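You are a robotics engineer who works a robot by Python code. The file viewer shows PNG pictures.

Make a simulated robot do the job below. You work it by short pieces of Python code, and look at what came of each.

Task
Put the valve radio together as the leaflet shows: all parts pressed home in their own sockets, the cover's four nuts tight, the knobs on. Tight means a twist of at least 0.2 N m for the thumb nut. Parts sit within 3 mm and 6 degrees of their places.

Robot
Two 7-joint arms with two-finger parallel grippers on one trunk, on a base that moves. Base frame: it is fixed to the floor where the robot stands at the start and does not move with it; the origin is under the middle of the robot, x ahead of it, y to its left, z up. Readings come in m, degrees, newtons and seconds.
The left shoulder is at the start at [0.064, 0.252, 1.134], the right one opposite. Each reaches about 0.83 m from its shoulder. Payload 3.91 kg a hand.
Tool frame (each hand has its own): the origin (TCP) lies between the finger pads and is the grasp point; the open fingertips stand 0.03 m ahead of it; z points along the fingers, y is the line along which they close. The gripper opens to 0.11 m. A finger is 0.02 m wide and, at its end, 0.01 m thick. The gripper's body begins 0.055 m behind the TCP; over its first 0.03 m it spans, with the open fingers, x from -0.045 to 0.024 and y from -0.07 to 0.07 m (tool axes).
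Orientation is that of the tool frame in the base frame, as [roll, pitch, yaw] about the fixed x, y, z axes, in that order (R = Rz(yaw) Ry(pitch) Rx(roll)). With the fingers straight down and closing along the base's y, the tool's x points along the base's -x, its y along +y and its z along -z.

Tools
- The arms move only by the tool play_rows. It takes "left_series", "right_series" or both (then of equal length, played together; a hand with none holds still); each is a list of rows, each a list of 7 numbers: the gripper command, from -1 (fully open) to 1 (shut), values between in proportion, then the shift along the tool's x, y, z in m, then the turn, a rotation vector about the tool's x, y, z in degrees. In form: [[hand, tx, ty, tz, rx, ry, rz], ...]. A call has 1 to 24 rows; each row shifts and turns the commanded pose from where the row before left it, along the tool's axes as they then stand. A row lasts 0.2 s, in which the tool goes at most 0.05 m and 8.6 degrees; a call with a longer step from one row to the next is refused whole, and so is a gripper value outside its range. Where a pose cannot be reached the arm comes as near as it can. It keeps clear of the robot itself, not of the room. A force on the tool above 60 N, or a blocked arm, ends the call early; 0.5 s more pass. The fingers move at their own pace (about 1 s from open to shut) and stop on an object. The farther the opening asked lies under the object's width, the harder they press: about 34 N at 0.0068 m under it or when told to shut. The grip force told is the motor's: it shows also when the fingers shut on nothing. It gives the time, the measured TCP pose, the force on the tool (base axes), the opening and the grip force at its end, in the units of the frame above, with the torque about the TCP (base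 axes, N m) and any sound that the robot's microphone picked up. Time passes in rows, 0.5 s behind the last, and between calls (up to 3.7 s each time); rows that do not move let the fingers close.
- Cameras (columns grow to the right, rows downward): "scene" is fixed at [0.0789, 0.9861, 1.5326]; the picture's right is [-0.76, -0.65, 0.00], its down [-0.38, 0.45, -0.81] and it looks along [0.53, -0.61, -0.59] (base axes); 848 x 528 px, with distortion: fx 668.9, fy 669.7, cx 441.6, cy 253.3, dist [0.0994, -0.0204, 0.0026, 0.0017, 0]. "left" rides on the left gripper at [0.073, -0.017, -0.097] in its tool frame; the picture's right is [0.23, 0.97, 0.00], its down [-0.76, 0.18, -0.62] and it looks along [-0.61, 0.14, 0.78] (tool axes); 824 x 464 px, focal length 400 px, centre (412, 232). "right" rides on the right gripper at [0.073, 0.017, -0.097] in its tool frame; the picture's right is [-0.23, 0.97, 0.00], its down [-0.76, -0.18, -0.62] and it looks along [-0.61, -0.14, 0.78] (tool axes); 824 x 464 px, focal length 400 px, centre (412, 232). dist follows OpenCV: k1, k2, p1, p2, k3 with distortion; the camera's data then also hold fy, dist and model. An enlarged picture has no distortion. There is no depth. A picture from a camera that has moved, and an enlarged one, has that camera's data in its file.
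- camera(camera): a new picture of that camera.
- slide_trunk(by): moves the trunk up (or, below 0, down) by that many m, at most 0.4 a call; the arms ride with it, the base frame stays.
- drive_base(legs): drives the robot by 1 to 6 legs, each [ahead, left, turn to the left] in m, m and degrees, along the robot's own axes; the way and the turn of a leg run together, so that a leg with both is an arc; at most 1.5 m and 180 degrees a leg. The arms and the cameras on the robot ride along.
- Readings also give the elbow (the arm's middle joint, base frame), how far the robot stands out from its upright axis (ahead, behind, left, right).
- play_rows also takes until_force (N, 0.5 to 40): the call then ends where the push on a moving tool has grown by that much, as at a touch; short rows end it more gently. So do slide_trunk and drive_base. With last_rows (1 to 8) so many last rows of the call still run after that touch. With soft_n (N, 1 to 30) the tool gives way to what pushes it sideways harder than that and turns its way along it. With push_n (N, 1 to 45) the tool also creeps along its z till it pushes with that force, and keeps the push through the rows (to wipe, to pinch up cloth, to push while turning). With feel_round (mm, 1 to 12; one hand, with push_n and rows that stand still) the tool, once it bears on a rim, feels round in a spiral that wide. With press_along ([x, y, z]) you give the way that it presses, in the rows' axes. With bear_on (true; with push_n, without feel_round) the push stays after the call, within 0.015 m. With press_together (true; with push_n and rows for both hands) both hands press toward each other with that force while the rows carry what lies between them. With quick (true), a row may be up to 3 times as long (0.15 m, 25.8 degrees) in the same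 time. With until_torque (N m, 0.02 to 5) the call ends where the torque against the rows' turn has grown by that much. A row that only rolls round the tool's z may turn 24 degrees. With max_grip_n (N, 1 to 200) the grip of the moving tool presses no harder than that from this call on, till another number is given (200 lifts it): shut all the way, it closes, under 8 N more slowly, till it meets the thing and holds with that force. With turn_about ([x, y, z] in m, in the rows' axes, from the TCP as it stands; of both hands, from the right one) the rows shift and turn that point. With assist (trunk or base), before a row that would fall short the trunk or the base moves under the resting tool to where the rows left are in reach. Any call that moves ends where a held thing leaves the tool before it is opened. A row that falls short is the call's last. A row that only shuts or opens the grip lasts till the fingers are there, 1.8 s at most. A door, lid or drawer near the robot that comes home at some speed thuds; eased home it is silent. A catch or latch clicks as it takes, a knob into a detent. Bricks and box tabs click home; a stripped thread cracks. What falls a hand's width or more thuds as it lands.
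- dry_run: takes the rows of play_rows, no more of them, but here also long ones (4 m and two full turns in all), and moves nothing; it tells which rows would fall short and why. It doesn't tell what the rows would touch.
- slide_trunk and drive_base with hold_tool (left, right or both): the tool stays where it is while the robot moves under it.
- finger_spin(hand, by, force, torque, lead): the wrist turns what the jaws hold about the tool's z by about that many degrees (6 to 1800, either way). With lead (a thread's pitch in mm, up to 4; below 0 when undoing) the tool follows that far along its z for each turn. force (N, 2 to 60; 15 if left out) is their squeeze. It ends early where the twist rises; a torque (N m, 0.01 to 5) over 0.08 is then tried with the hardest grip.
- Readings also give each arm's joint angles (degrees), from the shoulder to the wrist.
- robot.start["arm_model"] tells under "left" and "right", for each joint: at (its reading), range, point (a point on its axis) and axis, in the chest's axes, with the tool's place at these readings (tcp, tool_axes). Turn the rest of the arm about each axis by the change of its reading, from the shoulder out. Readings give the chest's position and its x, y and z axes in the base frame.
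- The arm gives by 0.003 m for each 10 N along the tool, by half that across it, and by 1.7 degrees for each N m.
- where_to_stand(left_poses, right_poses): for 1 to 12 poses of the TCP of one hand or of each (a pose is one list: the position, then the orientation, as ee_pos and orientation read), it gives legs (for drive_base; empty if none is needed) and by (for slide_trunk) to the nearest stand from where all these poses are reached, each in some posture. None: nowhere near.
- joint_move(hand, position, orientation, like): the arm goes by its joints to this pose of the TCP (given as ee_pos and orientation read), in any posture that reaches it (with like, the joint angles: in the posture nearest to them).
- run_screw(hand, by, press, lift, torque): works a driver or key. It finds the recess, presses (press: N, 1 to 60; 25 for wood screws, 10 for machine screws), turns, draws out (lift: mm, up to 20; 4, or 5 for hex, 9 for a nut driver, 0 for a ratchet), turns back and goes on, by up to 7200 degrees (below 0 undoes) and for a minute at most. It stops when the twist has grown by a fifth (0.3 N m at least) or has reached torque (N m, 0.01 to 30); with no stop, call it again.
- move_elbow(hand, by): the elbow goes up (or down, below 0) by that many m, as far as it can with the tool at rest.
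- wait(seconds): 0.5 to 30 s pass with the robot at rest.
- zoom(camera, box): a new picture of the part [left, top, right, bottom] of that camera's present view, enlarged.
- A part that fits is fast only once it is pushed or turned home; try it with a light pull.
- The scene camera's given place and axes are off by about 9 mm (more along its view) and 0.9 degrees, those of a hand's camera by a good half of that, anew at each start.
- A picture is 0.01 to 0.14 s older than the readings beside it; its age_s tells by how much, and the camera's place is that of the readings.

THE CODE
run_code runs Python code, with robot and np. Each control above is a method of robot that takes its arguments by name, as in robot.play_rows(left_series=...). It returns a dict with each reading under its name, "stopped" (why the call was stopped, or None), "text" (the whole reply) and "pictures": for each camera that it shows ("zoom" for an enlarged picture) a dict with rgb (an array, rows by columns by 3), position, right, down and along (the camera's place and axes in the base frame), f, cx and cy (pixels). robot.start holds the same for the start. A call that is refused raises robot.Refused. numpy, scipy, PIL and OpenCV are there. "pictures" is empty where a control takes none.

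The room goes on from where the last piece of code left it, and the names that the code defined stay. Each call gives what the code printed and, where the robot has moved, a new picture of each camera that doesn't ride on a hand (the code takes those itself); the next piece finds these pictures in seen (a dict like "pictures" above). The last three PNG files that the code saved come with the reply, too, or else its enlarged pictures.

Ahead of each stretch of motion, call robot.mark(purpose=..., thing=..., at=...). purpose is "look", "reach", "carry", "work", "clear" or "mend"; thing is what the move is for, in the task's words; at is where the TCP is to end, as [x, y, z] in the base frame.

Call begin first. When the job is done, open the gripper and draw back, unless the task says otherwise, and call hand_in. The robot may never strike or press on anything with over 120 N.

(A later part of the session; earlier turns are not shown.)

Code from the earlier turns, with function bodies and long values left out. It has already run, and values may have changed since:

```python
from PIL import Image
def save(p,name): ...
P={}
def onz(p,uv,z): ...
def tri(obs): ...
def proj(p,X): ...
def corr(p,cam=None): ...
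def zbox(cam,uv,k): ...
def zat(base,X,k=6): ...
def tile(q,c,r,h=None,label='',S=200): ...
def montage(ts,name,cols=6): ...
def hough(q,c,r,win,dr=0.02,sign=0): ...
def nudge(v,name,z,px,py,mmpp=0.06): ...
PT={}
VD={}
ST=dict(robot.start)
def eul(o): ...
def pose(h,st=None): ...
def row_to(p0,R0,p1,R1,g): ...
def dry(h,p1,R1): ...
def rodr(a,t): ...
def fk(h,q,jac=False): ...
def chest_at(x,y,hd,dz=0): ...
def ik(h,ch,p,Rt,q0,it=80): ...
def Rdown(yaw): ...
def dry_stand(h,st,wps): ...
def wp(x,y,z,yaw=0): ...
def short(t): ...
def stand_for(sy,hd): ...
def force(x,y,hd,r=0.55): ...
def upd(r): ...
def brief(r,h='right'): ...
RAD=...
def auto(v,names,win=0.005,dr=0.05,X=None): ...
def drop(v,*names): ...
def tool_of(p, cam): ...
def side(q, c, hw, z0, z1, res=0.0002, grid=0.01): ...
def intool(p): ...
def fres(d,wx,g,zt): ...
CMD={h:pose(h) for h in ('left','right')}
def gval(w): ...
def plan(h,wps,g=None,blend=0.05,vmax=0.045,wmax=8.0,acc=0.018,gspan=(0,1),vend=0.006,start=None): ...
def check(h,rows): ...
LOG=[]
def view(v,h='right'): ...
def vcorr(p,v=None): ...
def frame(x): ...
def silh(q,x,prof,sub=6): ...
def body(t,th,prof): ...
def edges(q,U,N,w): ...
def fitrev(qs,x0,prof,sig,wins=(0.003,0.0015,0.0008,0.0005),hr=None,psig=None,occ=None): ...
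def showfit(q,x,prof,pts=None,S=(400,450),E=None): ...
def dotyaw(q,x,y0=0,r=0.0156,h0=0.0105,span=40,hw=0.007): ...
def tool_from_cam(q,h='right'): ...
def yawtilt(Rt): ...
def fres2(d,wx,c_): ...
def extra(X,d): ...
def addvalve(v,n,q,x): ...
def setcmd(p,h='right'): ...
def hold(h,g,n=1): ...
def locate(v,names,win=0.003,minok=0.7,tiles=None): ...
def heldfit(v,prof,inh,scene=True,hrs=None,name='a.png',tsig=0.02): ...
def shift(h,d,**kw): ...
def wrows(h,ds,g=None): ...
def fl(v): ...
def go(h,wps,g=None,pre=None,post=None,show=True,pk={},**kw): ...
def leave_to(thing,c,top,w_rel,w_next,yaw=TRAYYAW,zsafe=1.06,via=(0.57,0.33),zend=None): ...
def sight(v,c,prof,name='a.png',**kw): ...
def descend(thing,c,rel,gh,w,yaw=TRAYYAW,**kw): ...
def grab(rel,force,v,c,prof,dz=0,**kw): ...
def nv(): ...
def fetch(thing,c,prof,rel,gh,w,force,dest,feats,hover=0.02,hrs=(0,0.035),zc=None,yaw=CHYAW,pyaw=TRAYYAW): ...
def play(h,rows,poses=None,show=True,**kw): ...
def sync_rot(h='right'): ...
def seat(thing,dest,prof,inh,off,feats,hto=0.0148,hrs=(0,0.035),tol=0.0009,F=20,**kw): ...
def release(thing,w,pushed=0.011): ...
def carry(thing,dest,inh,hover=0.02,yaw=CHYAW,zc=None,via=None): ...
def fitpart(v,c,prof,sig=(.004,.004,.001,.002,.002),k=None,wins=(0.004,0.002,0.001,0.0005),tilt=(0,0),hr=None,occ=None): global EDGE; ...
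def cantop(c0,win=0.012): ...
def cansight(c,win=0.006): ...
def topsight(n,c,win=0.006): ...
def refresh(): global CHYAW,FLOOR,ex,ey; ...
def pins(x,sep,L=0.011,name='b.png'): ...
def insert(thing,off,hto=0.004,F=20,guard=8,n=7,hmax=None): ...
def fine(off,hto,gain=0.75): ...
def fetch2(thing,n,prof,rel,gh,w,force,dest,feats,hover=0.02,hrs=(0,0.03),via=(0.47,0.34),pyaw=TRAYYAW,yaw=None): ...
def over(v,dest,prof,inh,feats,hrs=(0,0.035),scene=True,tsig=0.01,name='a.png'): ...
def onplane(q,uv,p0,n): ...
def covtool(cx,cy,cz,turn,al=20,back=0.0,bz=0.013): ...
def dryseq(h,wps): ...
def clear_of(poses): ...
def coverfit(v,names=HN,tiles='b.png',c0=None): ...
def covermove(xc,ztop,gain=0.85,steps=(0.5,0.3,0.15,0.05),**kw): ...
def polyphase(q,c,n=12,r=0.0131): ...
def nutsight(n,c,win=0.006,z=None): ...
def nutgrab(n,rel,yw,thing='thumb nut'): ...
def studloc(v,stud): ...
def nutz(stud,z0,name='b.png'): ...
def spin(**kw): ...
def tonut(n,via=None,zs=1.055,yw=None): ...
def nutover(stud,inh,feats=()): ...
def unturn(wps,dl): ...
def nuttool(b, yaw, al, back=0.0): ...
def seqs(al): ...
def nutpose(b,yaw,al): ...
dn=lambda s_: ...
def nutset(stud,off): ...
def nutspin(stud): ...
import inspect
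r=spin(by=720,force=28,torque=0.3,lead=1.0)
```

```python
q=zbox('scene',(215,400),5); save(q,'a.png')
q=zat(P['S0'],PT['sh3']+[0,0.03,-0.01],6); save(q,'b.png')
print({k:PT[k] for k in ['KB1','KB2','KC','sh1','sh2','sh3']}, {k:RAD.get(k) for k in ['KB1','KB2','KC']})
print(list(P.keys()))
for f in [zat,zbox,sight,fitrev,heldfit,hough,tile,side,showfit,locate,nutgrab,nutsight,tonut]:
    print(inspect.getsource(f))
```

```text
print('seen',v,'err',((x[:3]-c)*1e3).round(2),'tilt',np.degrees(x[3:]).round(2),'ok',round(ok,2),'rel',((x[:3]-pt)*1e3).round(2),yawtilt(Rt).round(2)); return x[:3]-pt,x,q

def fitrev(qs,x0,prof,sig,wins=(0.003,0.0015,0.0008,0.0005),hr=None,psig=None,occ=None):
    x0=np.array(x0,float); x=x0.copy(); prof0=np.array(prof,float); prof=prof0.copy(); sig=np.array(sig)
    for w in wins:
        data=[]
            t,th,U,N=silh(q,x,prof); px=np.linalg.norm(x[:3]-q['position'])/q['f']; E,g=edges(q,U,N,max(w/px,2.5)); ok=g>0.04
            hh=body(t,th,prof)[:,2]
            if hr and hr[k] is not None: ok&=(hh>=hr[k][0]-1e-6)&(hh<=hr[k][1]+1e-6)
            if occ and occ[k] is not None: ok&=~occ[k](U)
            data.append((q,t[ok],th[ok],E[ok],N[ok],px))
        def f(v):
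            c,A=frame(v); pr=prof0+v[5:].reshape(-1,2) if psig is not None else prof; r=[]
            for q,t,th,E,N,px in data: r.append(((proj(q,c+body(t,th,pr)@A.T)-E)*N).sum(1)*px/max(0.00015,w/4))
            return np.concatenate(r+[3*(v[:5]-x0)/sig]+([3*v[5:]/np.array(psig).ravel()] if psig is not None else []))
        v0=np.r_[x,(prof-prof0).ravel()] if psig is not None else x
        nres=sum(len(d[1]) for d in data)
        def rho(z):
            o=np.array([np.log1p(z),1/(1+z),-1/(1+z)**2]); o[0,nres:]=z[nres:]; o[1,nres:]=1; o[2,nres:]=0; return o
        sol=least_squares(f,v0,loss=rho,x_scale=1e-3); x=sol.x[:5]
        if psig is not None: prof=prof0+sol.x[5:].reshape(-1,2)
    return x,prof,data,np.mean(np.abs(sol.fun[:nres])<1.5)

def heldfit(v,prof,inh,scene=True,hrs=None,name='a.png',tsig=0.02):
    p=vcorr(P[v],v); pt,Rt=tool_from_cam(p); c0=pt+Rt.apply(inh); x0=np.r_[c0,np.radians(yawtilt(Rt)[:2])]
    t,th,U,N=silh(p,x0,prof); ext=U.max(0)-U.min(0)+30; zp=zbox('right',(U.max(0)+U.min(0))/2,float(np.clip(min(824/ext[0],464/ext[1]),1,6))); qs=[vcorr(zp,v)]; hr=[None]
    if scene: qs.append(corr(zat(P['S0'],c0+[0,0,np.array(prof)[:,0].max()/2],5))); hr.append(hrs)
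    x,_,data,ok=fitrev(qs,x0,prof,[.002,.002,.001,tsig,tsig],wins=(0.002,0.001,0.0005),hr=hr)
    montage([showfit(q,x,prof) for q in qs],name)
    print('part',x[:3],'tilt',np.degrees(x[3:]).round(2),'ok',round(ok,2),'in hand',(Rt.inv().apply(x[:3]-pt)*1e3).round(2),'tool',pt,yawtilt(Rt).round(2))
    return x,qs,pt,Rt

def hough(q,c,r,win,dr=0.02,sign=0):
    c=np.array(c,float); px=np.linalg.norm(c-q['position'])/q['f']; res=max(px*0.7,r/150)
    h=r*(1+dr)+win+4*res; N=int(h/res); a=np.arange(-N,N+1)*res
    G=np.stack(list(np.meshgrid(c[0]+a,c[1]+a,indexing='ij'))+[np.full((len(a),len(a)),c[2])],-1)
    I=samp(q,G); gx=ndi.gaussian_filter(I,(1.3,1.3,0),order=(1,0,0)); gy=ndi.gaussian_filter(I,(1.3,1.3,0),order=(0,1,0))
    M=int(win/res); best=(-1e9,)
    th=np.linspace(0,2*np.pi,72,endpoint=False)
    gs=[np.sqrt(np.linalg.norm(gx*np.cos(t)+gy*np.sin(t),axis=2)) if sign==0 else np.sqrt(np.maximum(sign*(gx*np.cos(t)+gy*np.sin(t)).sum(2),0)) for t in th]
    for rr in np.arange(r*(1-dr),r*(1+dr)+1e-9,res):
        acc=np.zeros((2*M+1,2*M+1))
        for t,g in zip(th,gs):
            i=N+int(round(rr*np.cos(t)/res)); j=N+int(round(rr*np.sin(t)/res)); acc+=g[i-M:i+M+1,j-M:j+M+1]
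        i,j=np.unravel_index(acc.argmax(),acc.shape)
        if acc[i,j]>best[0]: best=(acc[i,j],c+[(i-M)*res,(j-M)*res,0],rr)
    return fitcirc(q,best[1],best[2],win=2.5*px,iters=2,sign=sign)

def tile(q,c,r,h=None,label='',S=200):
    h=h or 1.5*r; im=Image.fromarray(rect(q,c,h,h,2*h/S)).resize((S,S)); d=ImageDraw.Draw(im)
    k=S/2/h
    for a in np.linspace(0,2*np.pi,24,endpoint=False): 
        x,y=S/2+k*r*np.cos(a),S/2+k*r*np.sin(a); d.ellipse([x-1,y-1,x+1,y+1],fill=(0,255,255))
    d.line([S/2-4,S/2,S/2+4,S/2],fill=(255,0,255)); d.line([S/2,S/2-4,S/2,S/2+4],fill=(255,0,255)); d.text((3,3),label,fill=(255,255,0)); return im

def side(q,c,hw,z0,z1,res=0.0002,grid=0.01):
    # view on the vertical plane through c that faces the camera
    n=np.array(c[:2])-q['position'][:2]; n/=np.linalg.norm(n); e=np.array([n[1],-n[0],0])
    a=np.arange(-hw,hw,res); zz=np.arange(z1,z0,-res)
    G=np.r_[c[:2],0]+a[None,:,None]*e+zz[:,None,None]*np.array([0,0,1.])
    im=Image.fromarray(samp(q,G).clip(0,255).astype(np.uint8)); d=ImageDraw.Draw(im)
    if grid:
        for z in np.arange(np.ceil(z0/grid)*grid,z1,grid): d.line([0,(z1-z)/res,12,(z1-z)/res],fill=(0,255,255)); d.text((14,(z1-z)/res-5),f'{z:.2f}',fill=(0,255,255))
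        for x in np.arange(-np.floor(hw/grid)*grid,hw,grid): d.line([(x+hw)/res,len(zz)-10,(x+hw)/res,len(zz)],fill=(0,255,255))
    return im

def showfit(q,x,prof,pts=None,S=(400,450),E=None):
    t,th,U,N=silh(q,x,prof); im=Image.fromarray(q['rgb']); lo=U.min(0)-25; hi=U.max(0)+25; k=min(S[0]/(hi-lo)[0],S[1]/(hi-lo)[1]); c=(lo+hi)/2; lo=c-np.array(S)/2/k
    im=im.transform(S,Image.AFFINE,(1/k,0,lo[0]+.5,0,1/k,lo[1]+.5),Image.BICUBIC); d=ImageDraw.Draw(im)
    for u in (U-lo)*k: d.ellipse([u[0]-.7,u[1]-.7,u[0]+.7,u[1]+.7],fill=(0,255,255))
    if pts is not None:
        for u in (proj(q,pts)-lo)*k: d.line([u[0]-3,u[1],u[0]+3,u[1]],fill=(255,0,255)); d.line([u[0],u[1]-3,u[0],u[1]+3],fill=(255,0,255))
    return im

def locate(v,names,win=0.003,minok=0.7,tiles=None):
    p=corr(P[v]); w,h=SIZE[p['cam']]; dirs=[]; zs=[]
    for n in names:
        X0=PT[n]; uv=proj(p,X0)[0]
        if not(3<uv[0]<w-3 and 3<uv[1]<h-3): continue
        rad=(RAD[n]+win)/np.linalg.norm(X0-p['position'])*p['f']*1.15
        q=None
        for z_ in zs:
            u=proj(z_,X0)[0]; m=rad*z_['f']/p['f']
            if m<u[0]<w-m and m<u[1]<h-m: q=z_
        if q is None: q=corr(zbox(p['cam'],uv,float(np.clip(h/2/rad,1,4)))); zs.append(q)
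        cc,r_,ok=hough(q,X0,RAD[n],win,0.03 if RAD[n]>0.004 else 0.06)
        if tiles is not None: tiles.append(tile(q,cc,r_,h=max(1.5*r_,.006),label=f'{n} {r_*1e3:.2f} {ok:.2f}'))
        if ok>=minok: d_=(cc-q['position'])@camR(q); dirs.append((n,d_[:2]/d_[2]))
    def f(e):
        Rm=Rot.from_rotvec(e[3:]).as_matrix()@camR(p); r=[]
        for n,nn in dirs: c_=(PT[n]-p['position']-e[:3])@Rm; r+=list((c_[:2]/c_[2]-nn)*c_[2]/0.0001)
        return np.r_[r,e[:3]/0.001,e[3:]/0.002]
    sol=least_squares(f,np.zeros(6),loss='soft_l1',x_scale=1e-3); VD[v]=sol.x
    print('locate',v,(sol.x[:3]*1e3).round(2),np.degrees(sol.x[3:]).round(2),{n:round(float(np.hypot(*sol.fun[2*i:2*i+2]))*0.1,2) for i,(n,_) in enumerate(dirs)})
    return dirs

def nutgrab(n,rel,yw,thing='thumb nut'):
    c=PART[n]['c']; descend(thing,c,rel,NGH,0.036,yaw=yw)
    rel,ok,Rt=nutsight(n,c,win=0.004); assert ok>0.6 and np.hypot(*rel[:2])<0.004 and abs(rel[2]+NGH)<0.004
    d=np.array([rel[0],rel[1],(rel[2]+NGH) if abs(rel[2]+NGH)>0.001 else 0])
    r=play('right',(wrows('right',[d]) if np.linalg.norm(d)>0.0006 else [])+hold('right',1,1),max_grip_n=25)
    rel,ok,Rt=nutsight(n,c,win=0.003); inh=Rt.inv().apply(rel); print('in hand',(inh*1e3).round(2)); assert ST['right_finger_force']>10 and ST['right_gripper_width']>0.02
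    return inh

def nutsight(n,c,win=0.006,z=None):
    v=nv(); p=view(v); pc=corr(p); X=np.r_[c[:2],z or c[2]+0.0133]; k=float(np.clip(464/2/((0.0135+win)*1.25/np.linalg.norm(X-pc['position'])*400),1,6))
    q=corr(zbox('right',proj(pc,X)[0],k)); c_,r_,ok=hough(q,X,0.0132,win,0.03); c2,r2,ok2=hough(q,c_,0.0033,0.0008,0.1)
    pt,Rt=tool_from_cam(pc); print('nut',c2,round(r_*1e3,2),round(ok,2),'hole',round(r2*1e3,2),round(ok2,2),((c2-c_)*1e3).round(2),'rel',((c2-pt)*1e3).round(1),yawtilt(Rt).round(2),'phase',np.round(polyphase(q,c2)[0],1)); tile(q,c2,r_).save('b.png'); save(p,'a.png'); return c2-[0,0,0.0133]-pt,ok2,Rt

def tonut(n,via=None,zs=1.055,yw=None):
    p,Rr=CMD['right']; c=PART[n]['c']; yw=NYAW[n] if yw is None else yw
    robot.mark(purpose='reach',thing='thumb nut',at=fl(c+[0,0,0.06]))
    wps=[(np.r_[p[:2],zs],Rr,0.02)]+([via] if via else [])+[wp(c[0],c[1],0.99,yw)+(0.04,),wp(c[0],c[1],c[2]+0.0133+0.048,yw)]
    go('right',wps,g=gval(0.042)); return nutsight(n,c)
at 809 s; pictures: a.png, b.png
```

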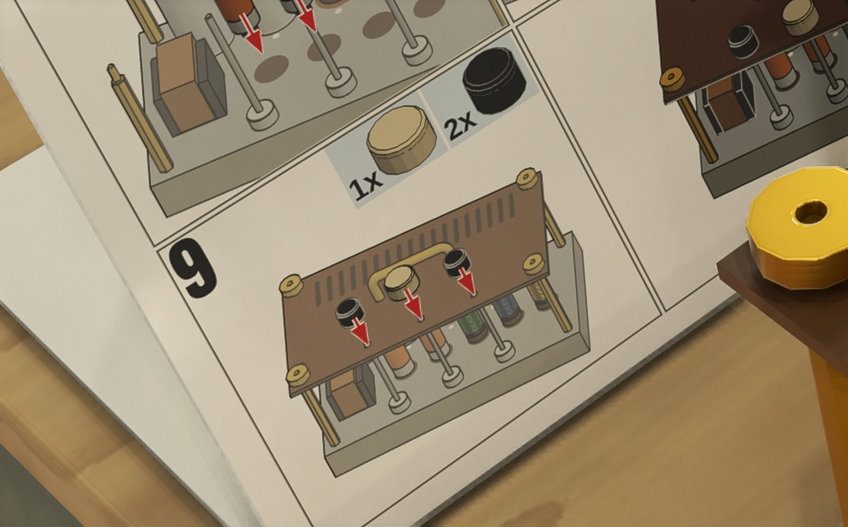

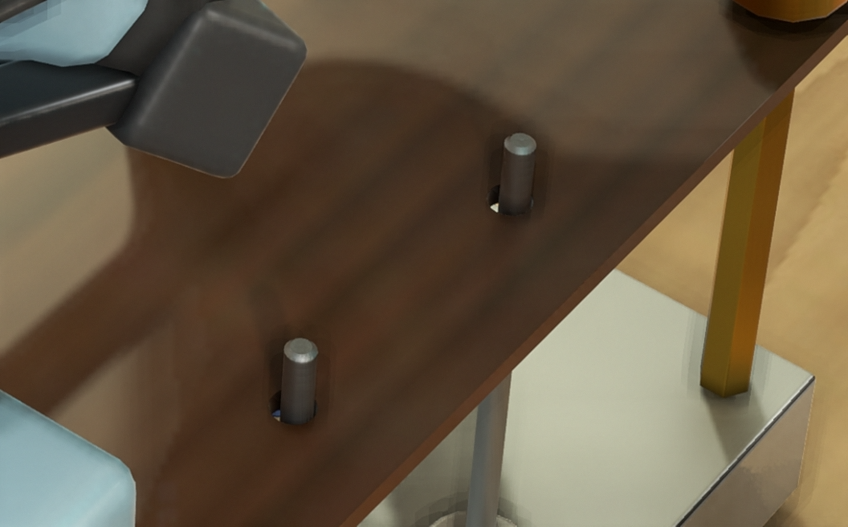

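```python
print({k:PT[k] for k in ['KB1','KB2','KC','sh1','sh2','sh3']}, {k:RAD.get(k) for k in ['KB1','KB2','KC','sh1']})
print(list(P.keys()))
for n in ['KB1','KB2','KC']:
    L=[]
    for k,p in P.items():
        try:
            if not isinstance(p,dict) or 'rgb' not in p: continue
            u=proj(corr(p),PT[n])[0]; H,W=p['rgb'].shape[:2]; d=PT[n]-p['position']
            if 20<u[0]<W-20 and 20<u[1]<H-20 and d@p['along']>0: L.append((k,int(p['f']/np.linalg.norm(d)*0.03),u.round().astype(int).tolist()))
        except Exception as e: pass
    print(n,sorted(L,key=lambda a:-a[1])[:10])
```

```text
{'KB1': array([0.5816, 0.1889, 0.8783]), 'KB2': array([0.7389, 0.2087, 0.8782]), 'KC': array([0.557 , 0.2709, 0.8786]), 'sh1': array([0.3787, 0.6161, 1.0045]), 'sh2': array([0.3787, 0.5463, 1.0045]), 'sh3': array([0.379 , 0.4761, 1.0045])} {'KB1': 0.0128, 'KB2': 0.0128, 'KC': 0.0178, 'sh1': 0.0017}
['L0', 'R0', 'S0', 'Lz1', 'Lz2', 'Lz3', 'R1', 'L1', 'R2', 'R3', 'R4', 'R5', 'R6', 'R7', 'R8', 'R9', 'R10', 'R11', 'R12', 'R13', 'R14', 'R15', 'R16', 'R17', 'R18', 'R19', 'R20', 'R21', 'R22', 'R23', 'R24', 'R25', 'R26', 'R27', 'R28', 'R29', 'R30', 'R31', 'R32', 'R33', 'R34', 'R35', 'R36', 'R37', 'R38', 'R39', 'S1', 'R40', 'R41', 'R42', 'R43', 'R44', 'R45', 'R46', 'R47', 'R48', 'R49', 'R50', 'R51', 'R52', 'R53', 'R54', 'R55', 'R56', 'R57', 'R58', 'R59', 'R60', 'R61', 'R62', 'R63', 'R64', 'R65', 'R66', 'R67', 'R68', 'R69', 'R70', 'R71', 'R72', 'R73', 'R74', 'R75', 'R76', 'R77', 'R78', 'R79', 'R80', 'R81', 'R82', 'R83', 'R84', 'R85', 'R86', 'R87', 'R88', 'R89', 'R90', 'R91', 'R92', 'R93', 'R94', 'R95', 'R96', 'R97', 'R98', 'R99', 'R100', 'R101', 'R102', 'R103', 'R104', 'R105', 'R106', 'R107', 'R108', 'R109', 'R110', 'R111']
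KB1 [('R98', 85, [735, 48]), ('R99', 85, [744, 45]), ('R97', 73, [670, 26]), ('R39', 48, [588, 118]), ('R49', 39, [480, 362]), ('R50', 39, [482, 360]), ('R48', 36, [473, 305]), ('R38', 34, [63, 318]), ('R36', 33, [86, 296]), ('R37', 33, [79, 304])]
KB2 [('R18', 71, [579, 122]), ('R19', 71, [587, 124]), ('R74', 60, [436, 276]), ('R4', 59, [783, 78]), ('R5', 59, [783, 78]), ('R73', 59, [434, 275]), ('R78', 58, [580, 257]), ('R79', 58, [580, 257]), ('R17', 55, [546, 79]), ('R55', 53, [304, 294])]
KC [('R98', 69, [585, 286]), ('R99', 69, [590, 287]), ('R97', 61, [561, 238]), ('R108', 48, [789, 343]), ('R109', 48, [785, 342]), ('R107', 45, [756, 300]), ('R38', 43, [152, 271]), ('R39', 43, [771, 30]), ('R36', 41, [173, 249]), ('R37', 41, [167, 256])]
at 809 s; pictures: none, as the robot has not moved
```

```python
ims=[]
for n,vs in [('KB1',['R98','R39','R49']),('KB2',['R18','R74','R55']),('KC',['R98','R108','R38'])]:
    for v in vs:
        p=corr(P[v]); u=proj(p,PT[n]-[0,0,0.01])[0]; h=p['f']/np.linalg.norm(PT[n]-p['position'])*0.032
        im=Image.fromarray(p['rgb']).transform((270,270),Image.EXTENT,(u[0]-h,u[1]-h,u[0]+h,u[1]+h),Image.BICUBIC); ims.append(im)
M=Image.new('RGB',(810,810))
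for i,im in enumerate(ims): M.paste(im,(270*(i%3),270*(i//3)))
M.save('a.png')
```

```text
at 809 s; pictures: a.png
```

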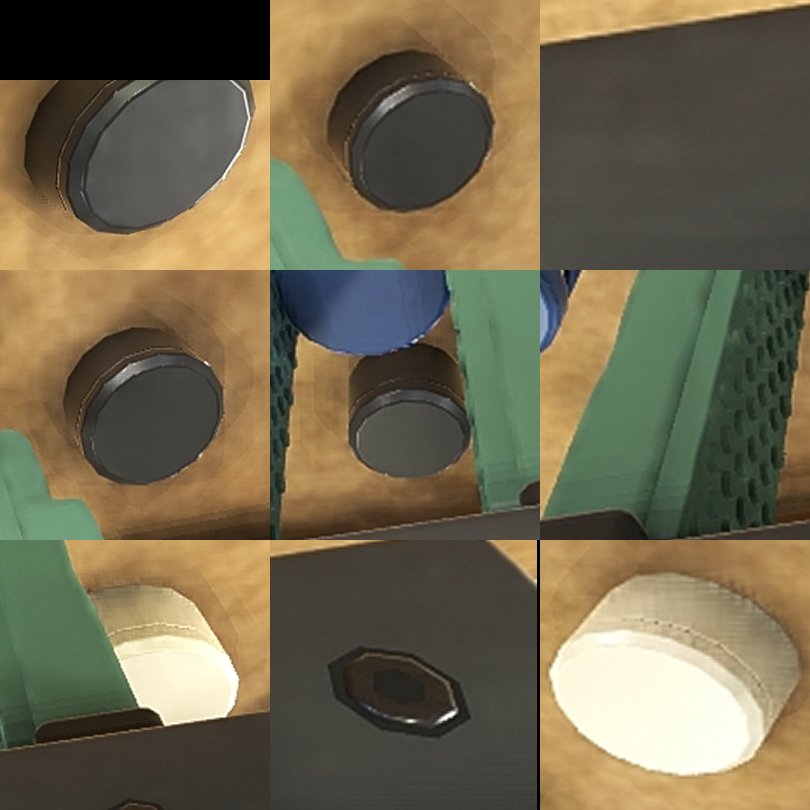

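```python
KPROF={}
res={}
for n,vs,r0 in [('KB1',['R39','R98','R36','R38','S0'],0.0148),('KB2',['R18','R19','R17','R4','S0'],0.0148),('KC',['R38','R36','R37','S0'],0.0198)]:
    prof=[(0,r0),(0.018,r0),(0.020,r0-0.002)]
    qs=[corr(P[v]) for v in vs]
    x,pr,data,ok=fitrev(qs,np.r_[PT[n][:2],0.8583,0,0],prof,[.003,.003,.0005,.001,.001],wins=(0.002,0.001,0.0007),psig=[(1e-6,.001),(.001,.001),(.001,.001)])
    print(n,x.round(4),(pr*1e3).round(2).tolist(),ok); res[n]=[showfit(q,x,pr,S=(200,200)) for q in qs]
M=Image.new('RGB',(1000,600))
for j,n in enumerate(res):
    for i,im in enumerate(res[n]): M.paste(im,(200*i,200*j))
M.save('a.png')
```

```text
KB1 [0.5815 0.1895 0.8588 0.     0.    ] [[0.0, 14.9], [16.95, 14.71], [20.06, 12.68]] 0.38392857142857145
KB2 [0.7394 0.2095 0.8581 0.     0.    ] [[-0.0, 14.52], [18.29, 14.66], [20.06, 12.88]] 0.5519713261648745
KC [0.5574 0.2694 0.8583 0.     0.    ] [[0.0, 19.85], [17.77, 19.8], [19.59, 17.63]] 0.36180904522613067
at 809 s; pictures: a.png
```

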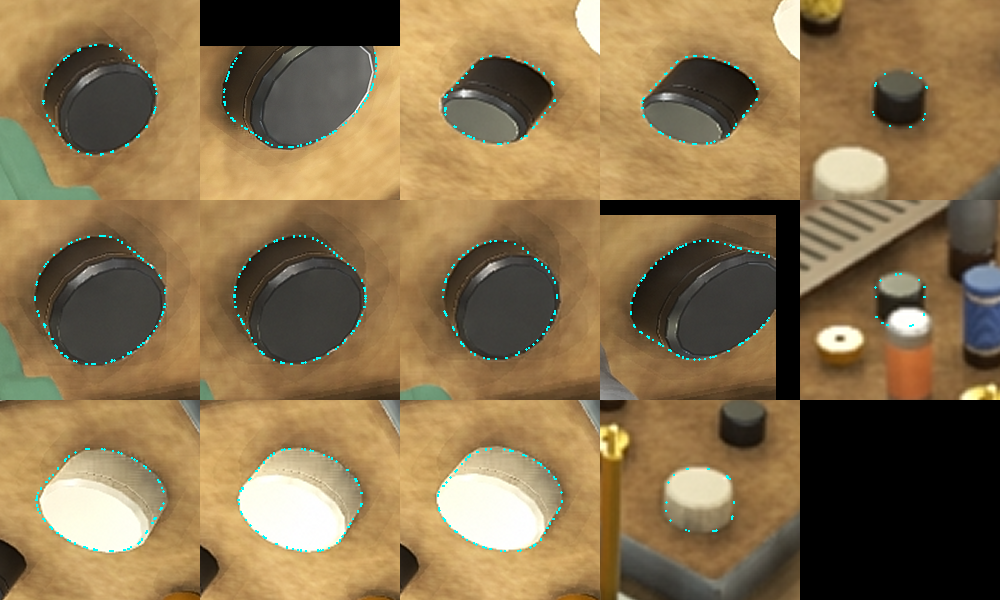

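```python
KPROF={'KB1':[(0,0.0147),(0.018,0.0147),(0.020,0.0128)],'KB2':[(0,0.0147),(0.018,0.0147),(0.020,0.0128)],'KC':[(0,0.0197),(0.018,0.0197),(0.020,0.0178)]}
KC_={'KB1':np.array([0.5815,0.1892,0.8583]),'KB2':np.array([0.7392,0.2092,0.8583]),'KC':np.array([0.5572,0.2700,0.8583])}
KGH=0.0345
CMD['right']=pose('right'); p,Rr=CMD['right']; c=KC_['KB1']; yw=127.5
robot.mark(purpose='reach',thing='black knob',at=fl(c+[0,0,0.068]))
r=go('right',[(np.r_[p[:2],1.10],Rr,0.03),wp(0.53,0.38,1.09,115)+(0.15,),wp(c[0],c[1],1.0,yw)+(0.04,),wp(c[0],c[1],c[2]+0.068,yw)],g=gval(0.046),gspan=(0.3,0.7))
print([l for l in r['text'].split('\n') if 'elbow' in l])
rel,ok=topsight('KB1',c)
```

```text
t 813.6 stop: None pos [0.5832, 0.1877, 0.9253] ori [-179.9, -0.2, -52.6] F [-0.1, 0.2, -0.3] M [-0.01, -0.01, 0.03] w 0.0463 gf 0.0 q [119.2, 107.9, -95.2, 124.3, 87.5, -87.8, -63.6]
   meas-cmd [ 1.7 -1.5 -1. ] [-0.1 -0.2 -0.1]
['left_elbow: [-0.3421, 0.7629, 1.2915]', 'right_elbow: [0.4187, -0.0739, 1.1276]']
top [0.5818 0.1895 0.8783] 12.95 0.86 rel [  0.3   0.5 -44.7] [ -0.25   0.04 127.41]
at 814 s; pictures: scene, b.png, a.png
```

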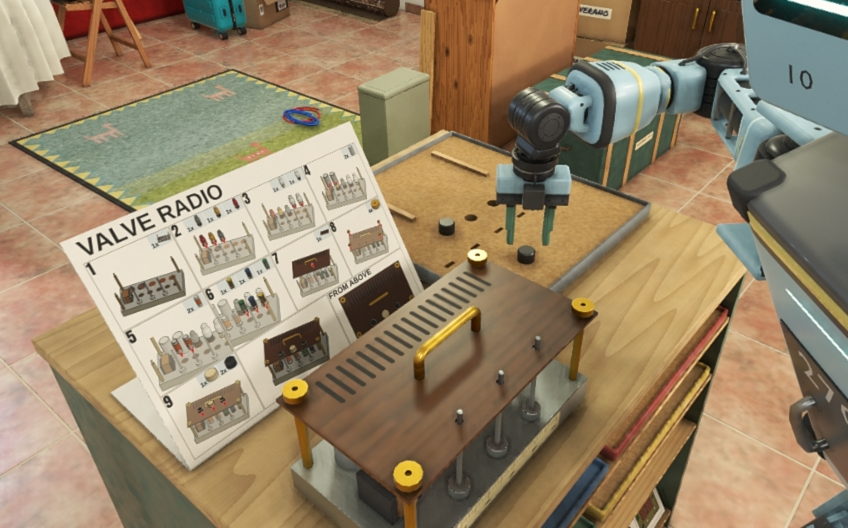

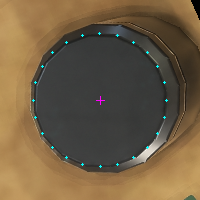

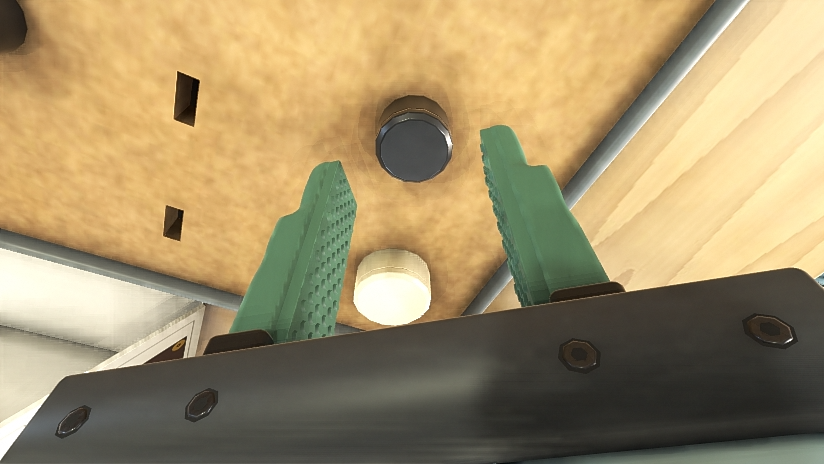

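```python
def knobgrab(n,thing,rel,w,yw):
    c=KC_[n]; descend(thing,c,rel,KGH,w,yaw=yw)
    rel,ok=topsight(n,c,win=0.004); assert ok>0.55 and np.hypot(*rel[:2])<0.004 and abs(rel[2]+KGH)<0.004
    d=np.array([rel[0],rel[1],(rel[2]+KGH) if abs(rel[2]+KGH)>0.0012 else 0])
    r=play('right',(wrows('right',[d]) if np.linalg.norm(d)>0.0006 else [])+hold('right',1,1),max_grip_n=34)
    rel,ok=topsight(n,c,win=0.003); Rt=pose('right')[1]; inh=Rt.inv().apply(rel); print('in hand',(inh*1e3).round(2)); assert ST['right_finger_force']>15 and ST['right_gripper_width']>0.024
    return inh
inh=knobgrab('KB1','black knob',rel,0.046,127.5)
```

```text
t 814.6 stop: None pos [0.5812, 0.1887, 0.895] ori [180.0, -0.2, -52.6] F [-0.1, -0.4, -0.8] M [-0.02, 0.03, -0.03] w 0.0463 gf 0.0 q [116.4, 107.3, -98.6, 123.9, 84.8, -82.3, -63.1]
   meas-cmd [-0.3 -0.5  2.2] [-0.16 -0.12 -0.1 ]
top [0.5807 0.1899 0.8783] 12.73 0.69 rel [  0.5   0.7 -16.6] [ -0.35   0.14 127.38]
t 815.3 stop: None pos [0.5813, 0.1881, 0.8935] ori [-179.9, -0.2, -52.6] F [0.0, 0.0, 0.7] M [0.04, -0.05, -0.02] w 0.0284 gf 34.1 q [116.2, 107.3, -98.8, 123.7, 84.6, -81.9, -63.3]
   meas-cmd [-0.7 -1.8  2.7] [-0.06 -0.17 -0.07]
top [0.5827 0.1888 0.8783] 13.01 0.61 rel [ -0.1   0.8 -14.6] [ -0.34   0.12 127.45]
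in hand [-0.84 -0.39 34.55]
at 815 s; pictures: scene, b.png, a.png
```

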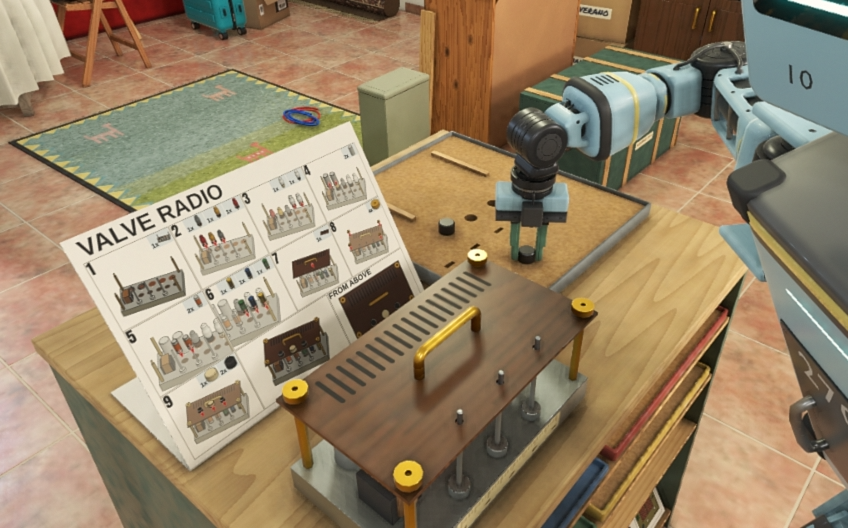

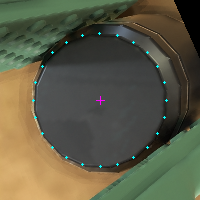

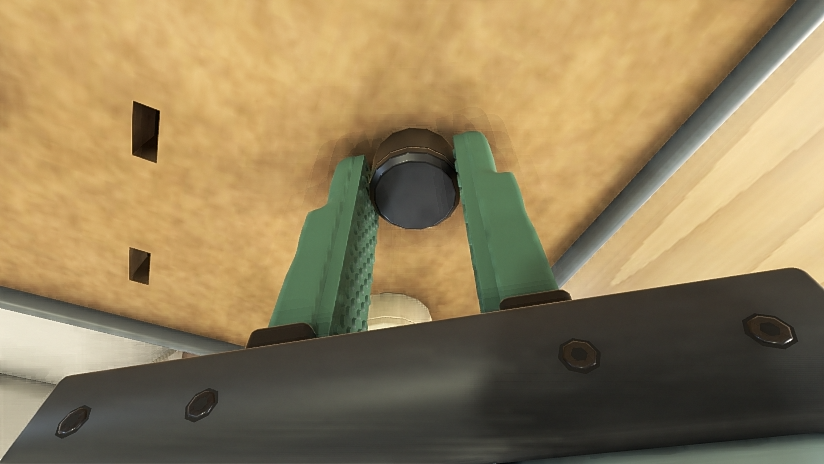

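```python
tl=[]
for s in ['sh1','sh2','sh3']:
    qs=corr(zat(P['S0'],PT[s],6)); c_,r_,ok=hough(qs,PT[s],0.0019,0.0012,0.15); print(s,((c_-PT[s])*1e3).round(2),round(r_*1e3,2),ok); tl.append(tile(qs,c_,r_,h=0.006))
montage(tl,'d.png')
def knobover(n,sh,inh,feats=()):
    v=nv(); p=view(v); pv=corr(p); pt,Rt=tool_from_cam(pv); dpt=(pose('right')[0]-pt)/2; VD[v]=np.r_[dpt,0,0,0]; tl=[]
    if feats: locate(v,feats,minok=0.85,win=0.002,tiles=tl)
    pv=vcorr(p,v); pt,Rt=tool_from_cam(pv); X=pt+Rt.apply(inh)+[0,0,0.020]; r0=RAD[n]
    q=vcorr(zbox('right',proj(pv,X)[0],3.0 if n!='KC' else 2.3),v); c1,r1,ok1=hough(q,X,r0,0.002,0.02)
    qs=corr(zat(P['S0'],X-[0,0,0.014],6)); c2,r2,ok2=hough(qs,c1,r0,0.0025,0.02)
    Xn,e=tri([(q,proj(q,c1)[0]),(qs,proj(qs,c2)[0])]); zr=q['position'][2]-(q['position'][2]-X[2])*r0/r1
    z_=0.5*Xn[2]+0.2*zr+0.3*X[2]; Xs=onz(qs,proj(qs,c2)[0],z_); off=Xs-[0,0,0.020]-PT[sh]
    print('knob off',(off*1e3).round(2),'hand cam',((c1-[0,0,0.02]-PT[sh])*1e3).round(2),'tri',((Xn-[0,0,0.02]-PT[sh])*1e3).round(2),'gap',(e*1e3).round(2),'z by radius',round((zr-Xn[2])*1e3,2),'r',round(r1*1e3,2),round(r2*1e3,2),round(ok1,2),round(ok2,2),'in hand',(Rt.inv().apply(Xn-[0,0,0.02]-pt)*1e3).round(2),yawtilt(Rt).round(2))
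    montage([tile(q,c1,r1),tile(qs,c2,r2)]+tl,'b.png'); save(p,'a.png'); save(qs,'c.png'); setcmd(pt)
    global KQ; KQ=(q,qs,Xs-[0,0,0.02]); return off,min(ok1,ok2)
inh=np.array([-0.0006,-0.0002,0.0346])
r=carry('black knob',PT['sh1'],inh,hover=0.005,yaw=130,zc=1.085,via=(0.46,0.36))
off,ok=knobover('KB1','sh1',inh)
```

```text
sh1 [-0.31  0.01  0.  ] 2.03 0.8222222222222222
sh2 [-0.1 -0.2  0. ] 2.0 0.8111111111111111
sh3 [-0.18  0.    0.  ] 2.0 0.9111111111111111
t 819.8 stop: None pos [0.3809, 0.6158, 1.0467] ori [179.9, 0.0, -50.4] F [0.5, -1.2, -0.4] M [0.03, 0.01, 0.0] w 0.0284 gf 34.1 q [126.0, 25.8, -83.6, 101.3, 100.1, -98.5, -5.7]
   meas-cmd [2.  0.3 2.6] [-0.06  0.08 -0.4 ]
knob off [1.55 0.32 7.17] hand cam [1.7  1.17 7.1 ] tri [1.59 0.74 7.54] gap [0.3 0.3] z by radius -1.19 r 12.71 12.51 0.66 0.86 in hand [-0.93  0.03 34.16] [ -0.2    0.13 129.64]
at 820 s; pictures: scene, b.png, a.png, c.png
```

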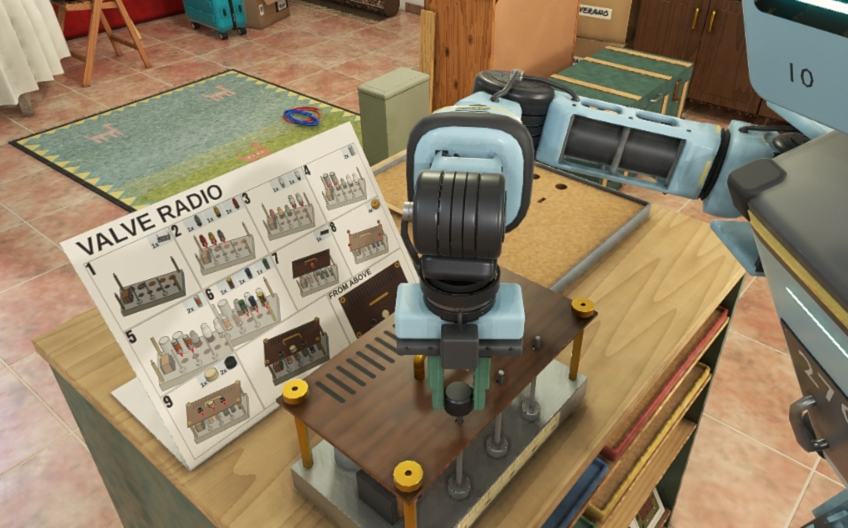

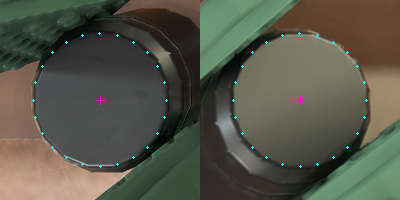

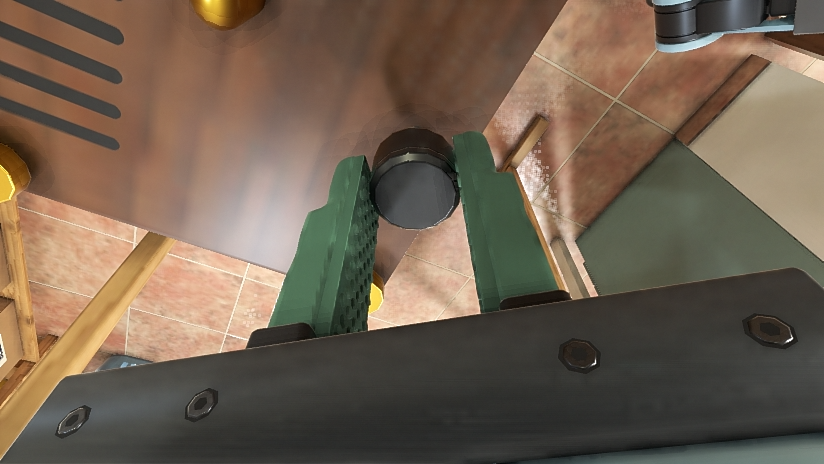

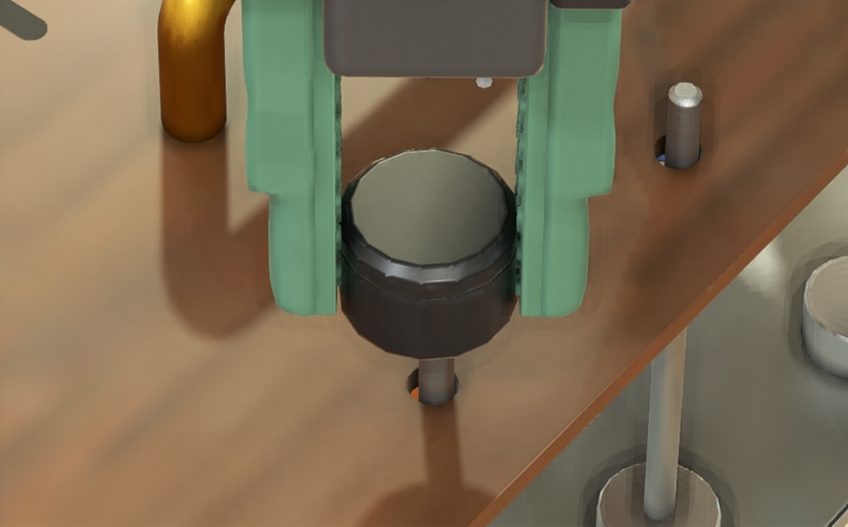

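```python
PT['sh1']=PT['sh1']+[-0.00025,0,0]; PT['sh2']=PT['sh2']+[-0.0001,-0.00015,0]; PT['sh3']=PT['sh3']+[-0.00015,0,0]
off=off+[0.00025,0.0001,0]
r=fine(off,0.003,gain=0.8)
off,ok=knobover('KB1','sh1',inh)
```

```text
t 820.5 stop: None pos [0.3781, 0.615, 1.0423] ori [179.8, -0.1, -50.4] F [-0.6, -0.3, 0.1] M [0.0, 0.02, -0.01] w 0.0284 gf 33.6 q [125.6, 25.9, -83.8, 101.8, 99.8, -98.2, -5.3]
   meas-cmd [-1.3 -0.9  0.3] [-0.19  0.07 -0.3 ]
knob off [ 0.33 -1.03  3.18] hand cam [-0.58 -0.4   2.93] tri [-0.17 -0.74  3.73] gap [0.21 0.21] z by radius -1.53 r 12.71 12.58 0.61 0.81 in hand [-0.66 -0.49 33.8 ] [ -0.11   0.33 129.8 ]
at 821 s; pictures: scene, b.png, a.png, c.png
```

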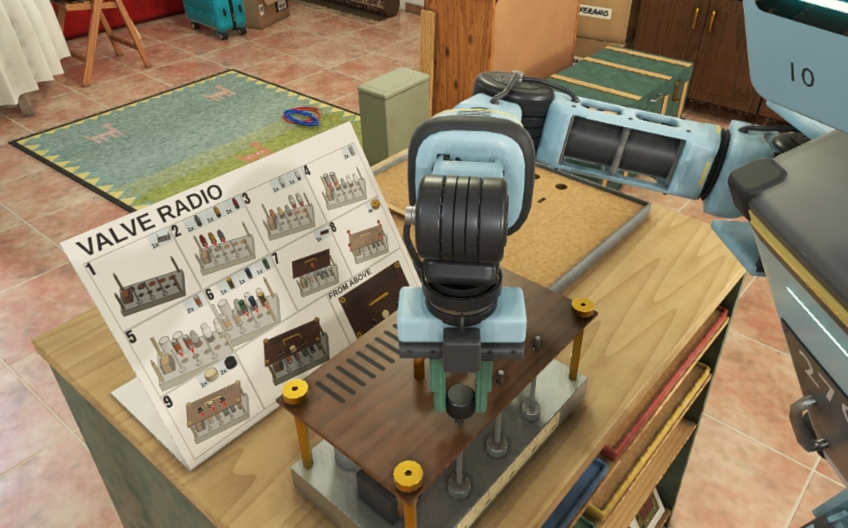

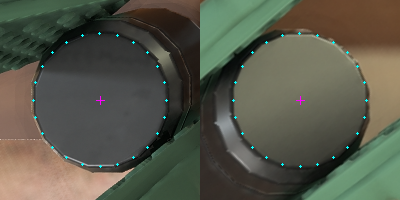

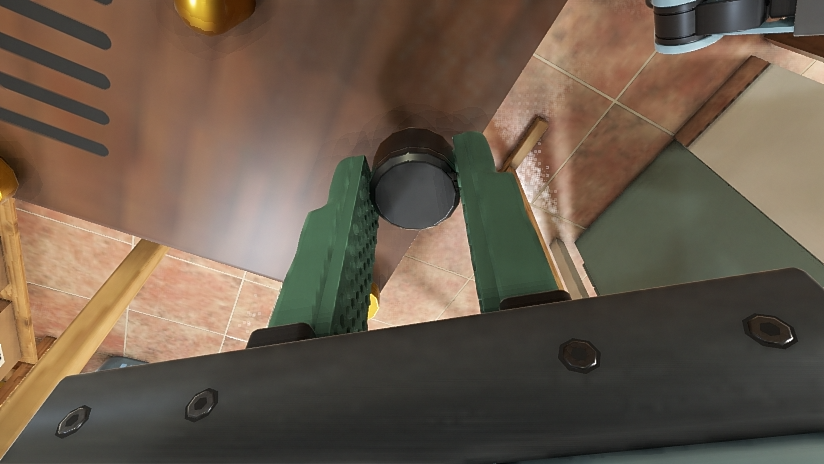

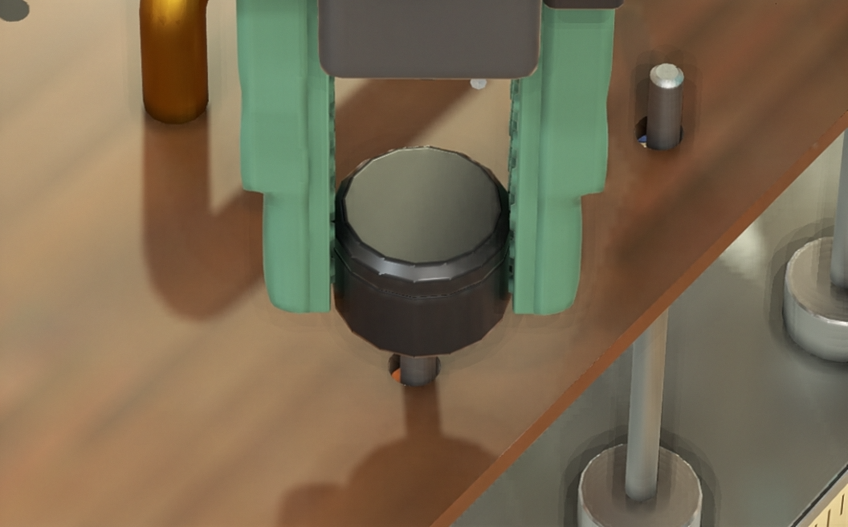

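```python
o=np.array([0.0,-0.0006,0.0033+0.014])
ok=insert('black knob',o,hto=0.004,F=20,guard=8); print('snap',ok)
off,ok=knobover('KB1','sh1',inh)
```

```text
t 822.0 stop: None pos [0.3774, 0.6153, 1.0293] ori [179.8, -0.1, -50.4] F [1.0, -0.2, -0.7] M [-0.01, 0.02, 0.01] w 0.0284 gf 33.8 q [125.0, 26.0, -85.4, 102.3, 98.9, -96.6, -5.2]
   meas-cmd [-0.9 -0.   0.6] [-0.14  0.05 -0.23]
height now 4.3
t 823.6 stop: None pos [0.3776, 0.6151, 1.0246] ori [-179.7, 0.0, -50.4] F [0.9, -0.9, 18.3] M [-0.05, -0.01, 0.02] w 0.0284 gf 33.9 q [124.2, 26.2, -85.4, 102.7, 98.0, -96.1, -5.2]
   meas-cmd [-0.7 -0.2 -4.1] [ 0.29 -0.28 -0.17]
   TXT ['heard: snap']
height now -0.4
snap True
knob off [ -0.18   0.03 -14.68] hand cam [ -1.27   0.01 -14.71] tri [ -0.78   0.05 -14.32] gap [0.46 0.46] z by radius -1.2 r 12.7 12.48 0.62 0.96 in hand [-0.97 -0.68 34.22] [ -0.25  -0.35 129.79]
at 824 s; pictures: scene, b.png, a.png, c.png
```

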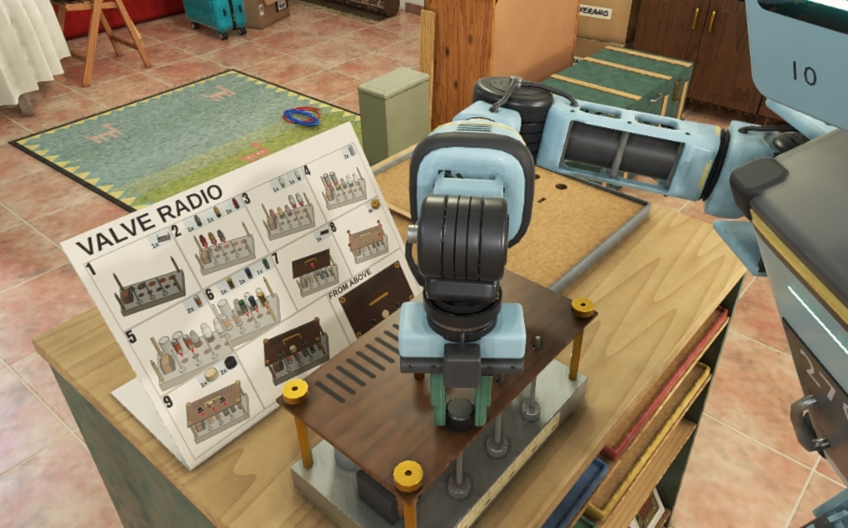

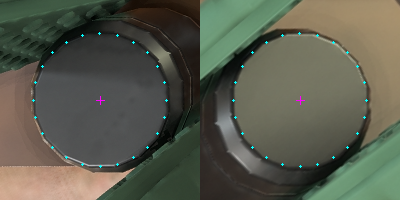

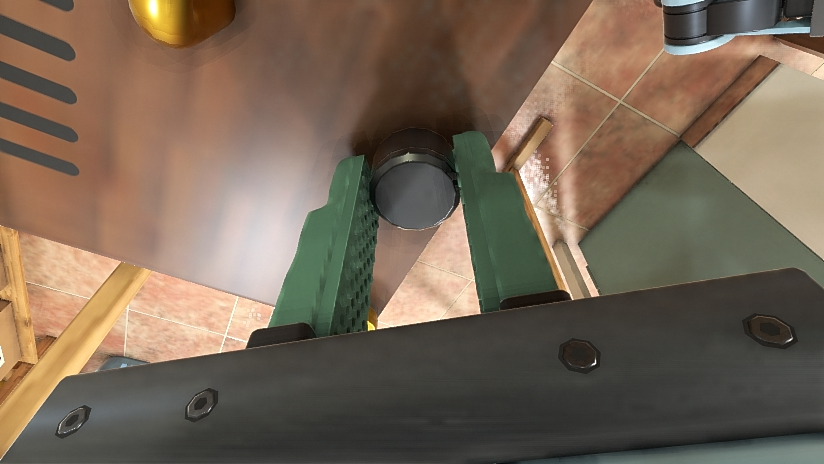

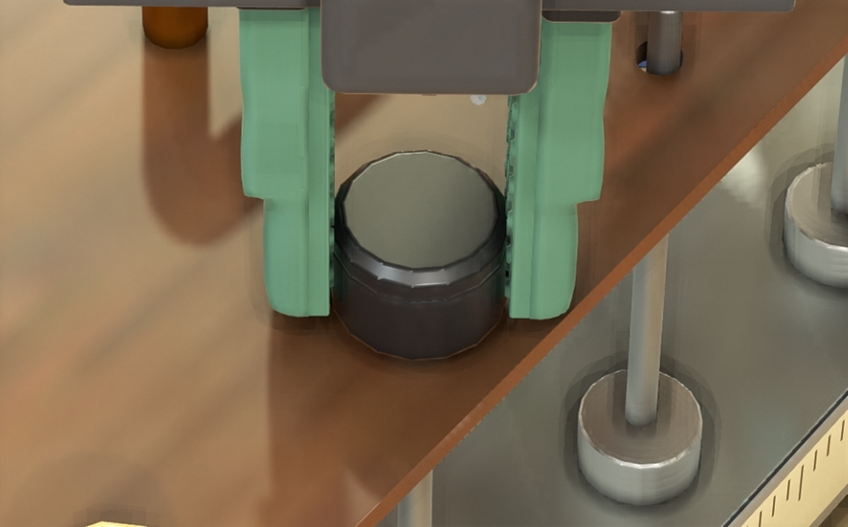

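```python
r=robot.camera(camera='right'); print(r['text'][:1500])
```

```text
taken
at 824 s; pictures: none, as the robot has not moved
```

```python
for i in range(1,len(LOG)):
    h,p,Rr,pm,Rm,t=LOG[i]; h0,p0,_,pm0,_,t0=LOG[i-1]
    if h==h0=='right' and np.linalg.norm(p-pm0)<1e-6: print(i,round(t,1),round(t-t0,2),(pm-pm0).round(4)*1e3,pm.round(3))
```

```text
7 22.6 1.3 [ 0.2 -0.3 -2.3] [0.502 0.659 0.948]
43 93.6 1.6 [-0.5  0.7 -5.4] [0.503 0.435 0.95 ]
108 235.2 1.0 [1.1 0.8 0.2] [0.457 0.547 1.036]
at 824 s; pictures: none, as the robot has not moved
```

```python
for i in list(range(4,10))+list(range(48,100)):
    h,p,Rr,pm,Rm,t=LOG[i]; print(i,round(t,1),pm.round(4),((pm-p)*1e3).round(1))
```

```text
4 17.7 [0.5001 0.6585 0.9772] [-1.8  0.   1.7]
5 18.8 [0.5021 0.6588 0.9638] [-0.4  0.1  3.1]
6 21.3 [0.5021 0.6592 0.9501] [-0.8  0.5  8.9]
7 22.6 [0.5023 0.6589 0.9478] [ 0.2 -0.3 -2.3]
8 24.0 [0.5025 0.6592 0.9481] [0.6 0.7 0.4]
9 29.0 [ 0.7309 -0.0562  0.9717] [ -1.2   1.  -11.4]
48 104.4 [0.6197 0.101  0.9515] [-1.4 -0.4  2.4]
49 109.4 [0.5027 0.6569 1.0582] [ 0.6 -1.7 -0.1]
50 111.7 [0.5026 0.6588 0.9825] [0.1 0.3 1.8]
51 113.1 [0.5028 0.6585 0.972 ] [0.5 0.1 2.1]
52 114.7 [0.5018 0.6584 0.9633] [-0.5  0.  -6.6]
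53 116.2 [0.5018 0.6584 0.9635] [-0.2 -0.   0.8]
54 120.7 [0.5891 0.0131 0.9962] [1.7 1.7 0.2]
55 121.8 [0.5865 0.009  0.9488] [-0.9 -2.4 -0.3]
56 123.1 [0.587  0.0089 0.9486] [-0.9 -3.8 -0.5]
57 128.2 [0.503  0.6019 1.0668] [1.  0.4 2.8]
58 130.5 [0.5008 0.6003 0.9821] [-1.3 -0.9  1.3]
59 132.1 [0.5026 0.6016 0.969 ] [  0.6   0.5 -12.3]
60 133.6 [0.5025 0.6016 0.9691] [0.2 0.5 0.3]
61 137.6 [0.6677 0.2812 0.9707] [-2.6 -1.9  2.2]
62 138.9 [0.6716 0.2826 0.9271] [1.1 0.  1.4]
63 139.6 [0.6717 0.2839 0.9272] [0.8 2.6 1.5]
64 144.3 [0.4397 0.611  0.9694] [0.5 2.3 1.2]
65 145.0 [0.4388 0.6064 0.9635] [-0.8 -2.6  2.2]
66 145.7 [0.4379 0.6092 0.9628] [-1.5  0.8  1.4]
67 147.0 [0.4378 0.6071 0.9527] [-1.8 -1.5  2.5]
68 148.5 [0.4381 0.6072 0.9481] [-1.5 -1.4 -2.1]
69 149.5 [0.4399 0.6078 0.9457] [ 1.  -0.8 -0.9]
70 153.9 [0.6672 0.0789 0.9684] [-1.6  0.3  2.9]
71 155.0 [0.6707 0.077  0.9271] [ 1.9 -1.6  1.4]
72 155.7 [0.6688 0.0782 0.927 ] [ 0.2 -2.2  1.3]
73 160.7 [0.44   0.5612 0.9666] [ 1.3 -0.5  0.6]
74 161.4 [0.4392 0.5624 0.9614] [-0.5  0.9  1. ]
75 162.8 [0.4375 0.5607 0.9542] [-1.6 -0.7  4.7]
76 164.4 [0.4377 0.561  0.9467] [-1.4 -0.4 -2.8]
77 165.4 [0.4375 0.5623 0.9474] [-1.1  0.9  1.3]
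78 170.1 [0.6694 0.0103 0.9608] [ 0.9 -0.5  1. ]
79 171.6 [0.6692 0.0087 0.9236] [ 0.7 -2.1  1.9]
80 172.3 [0.6698 0.0104 0.9224] [ 1.6 -2.1  0.7]
81 177.4 [0.4391 0.5118 0.9623] [-0.5  0.5  1.9]
82 179.1 [0.4379 0.5113 0.9464] [-1.8  0.1  1.4]
83 180.9 [0.4391 0.5116 0.9428] [-0.6  0.4 -2.2]
84 181.9 [0.4384 0.5107 0.9413] [-0.4 -0.7 -0.7]
85 185.6 [0.6671 0.2137 0.9603] [-2.4 -0.7  0.5]
86 186.7 [0.6717 0.2147 0.925 ] [2.2 0.3 3.3]
87 187.3 [0.6695 0.2131 0.9244] [ 1.4 -0.9  2.7]
88 191.5 [0.439  0.4634 0.9648] [-0.3 -1.1  2. ]
89 193.3 [0.4383 0.4652 0.9472] [-1.3  0.6  0.9]
90 195.0 [0.4384 0.4647 0.9436] [-1.2  0.1 -2.7]
91 196.7 [0.4384 0.4646 0.944 ] [-1.  -0.3  0.9]
92 200.2 [0.6695 0.1457 0.9637] [ 0.1 -0.8  3.9]
93 202.0 [0.6696 0.1477 0.9224] [0.2 1.2 0.7]
94 202.6 [0.6696 0.1476 0.9224] [0.2 1.1 0.7]
95 207.0 [0.4392 0.4176 0.9629] [-0.1 -0.2  1.5]
96 207.8 [0.44   0.4166 0.9596] [ 0.5 -1.5  1.5]
97 209.4 [0.4404 0.4169 0.9442] [ 0.6 -0.9 -0.5]
98 211.3 [0.4384 0.4181 0.9418] [-1.4  0.3 -2.9]
99 212.8 [0.4383 0.4181 0.9422] [-1.   0.5  0.5]
at 824 s; pictures: none, as the robot has not moved
```

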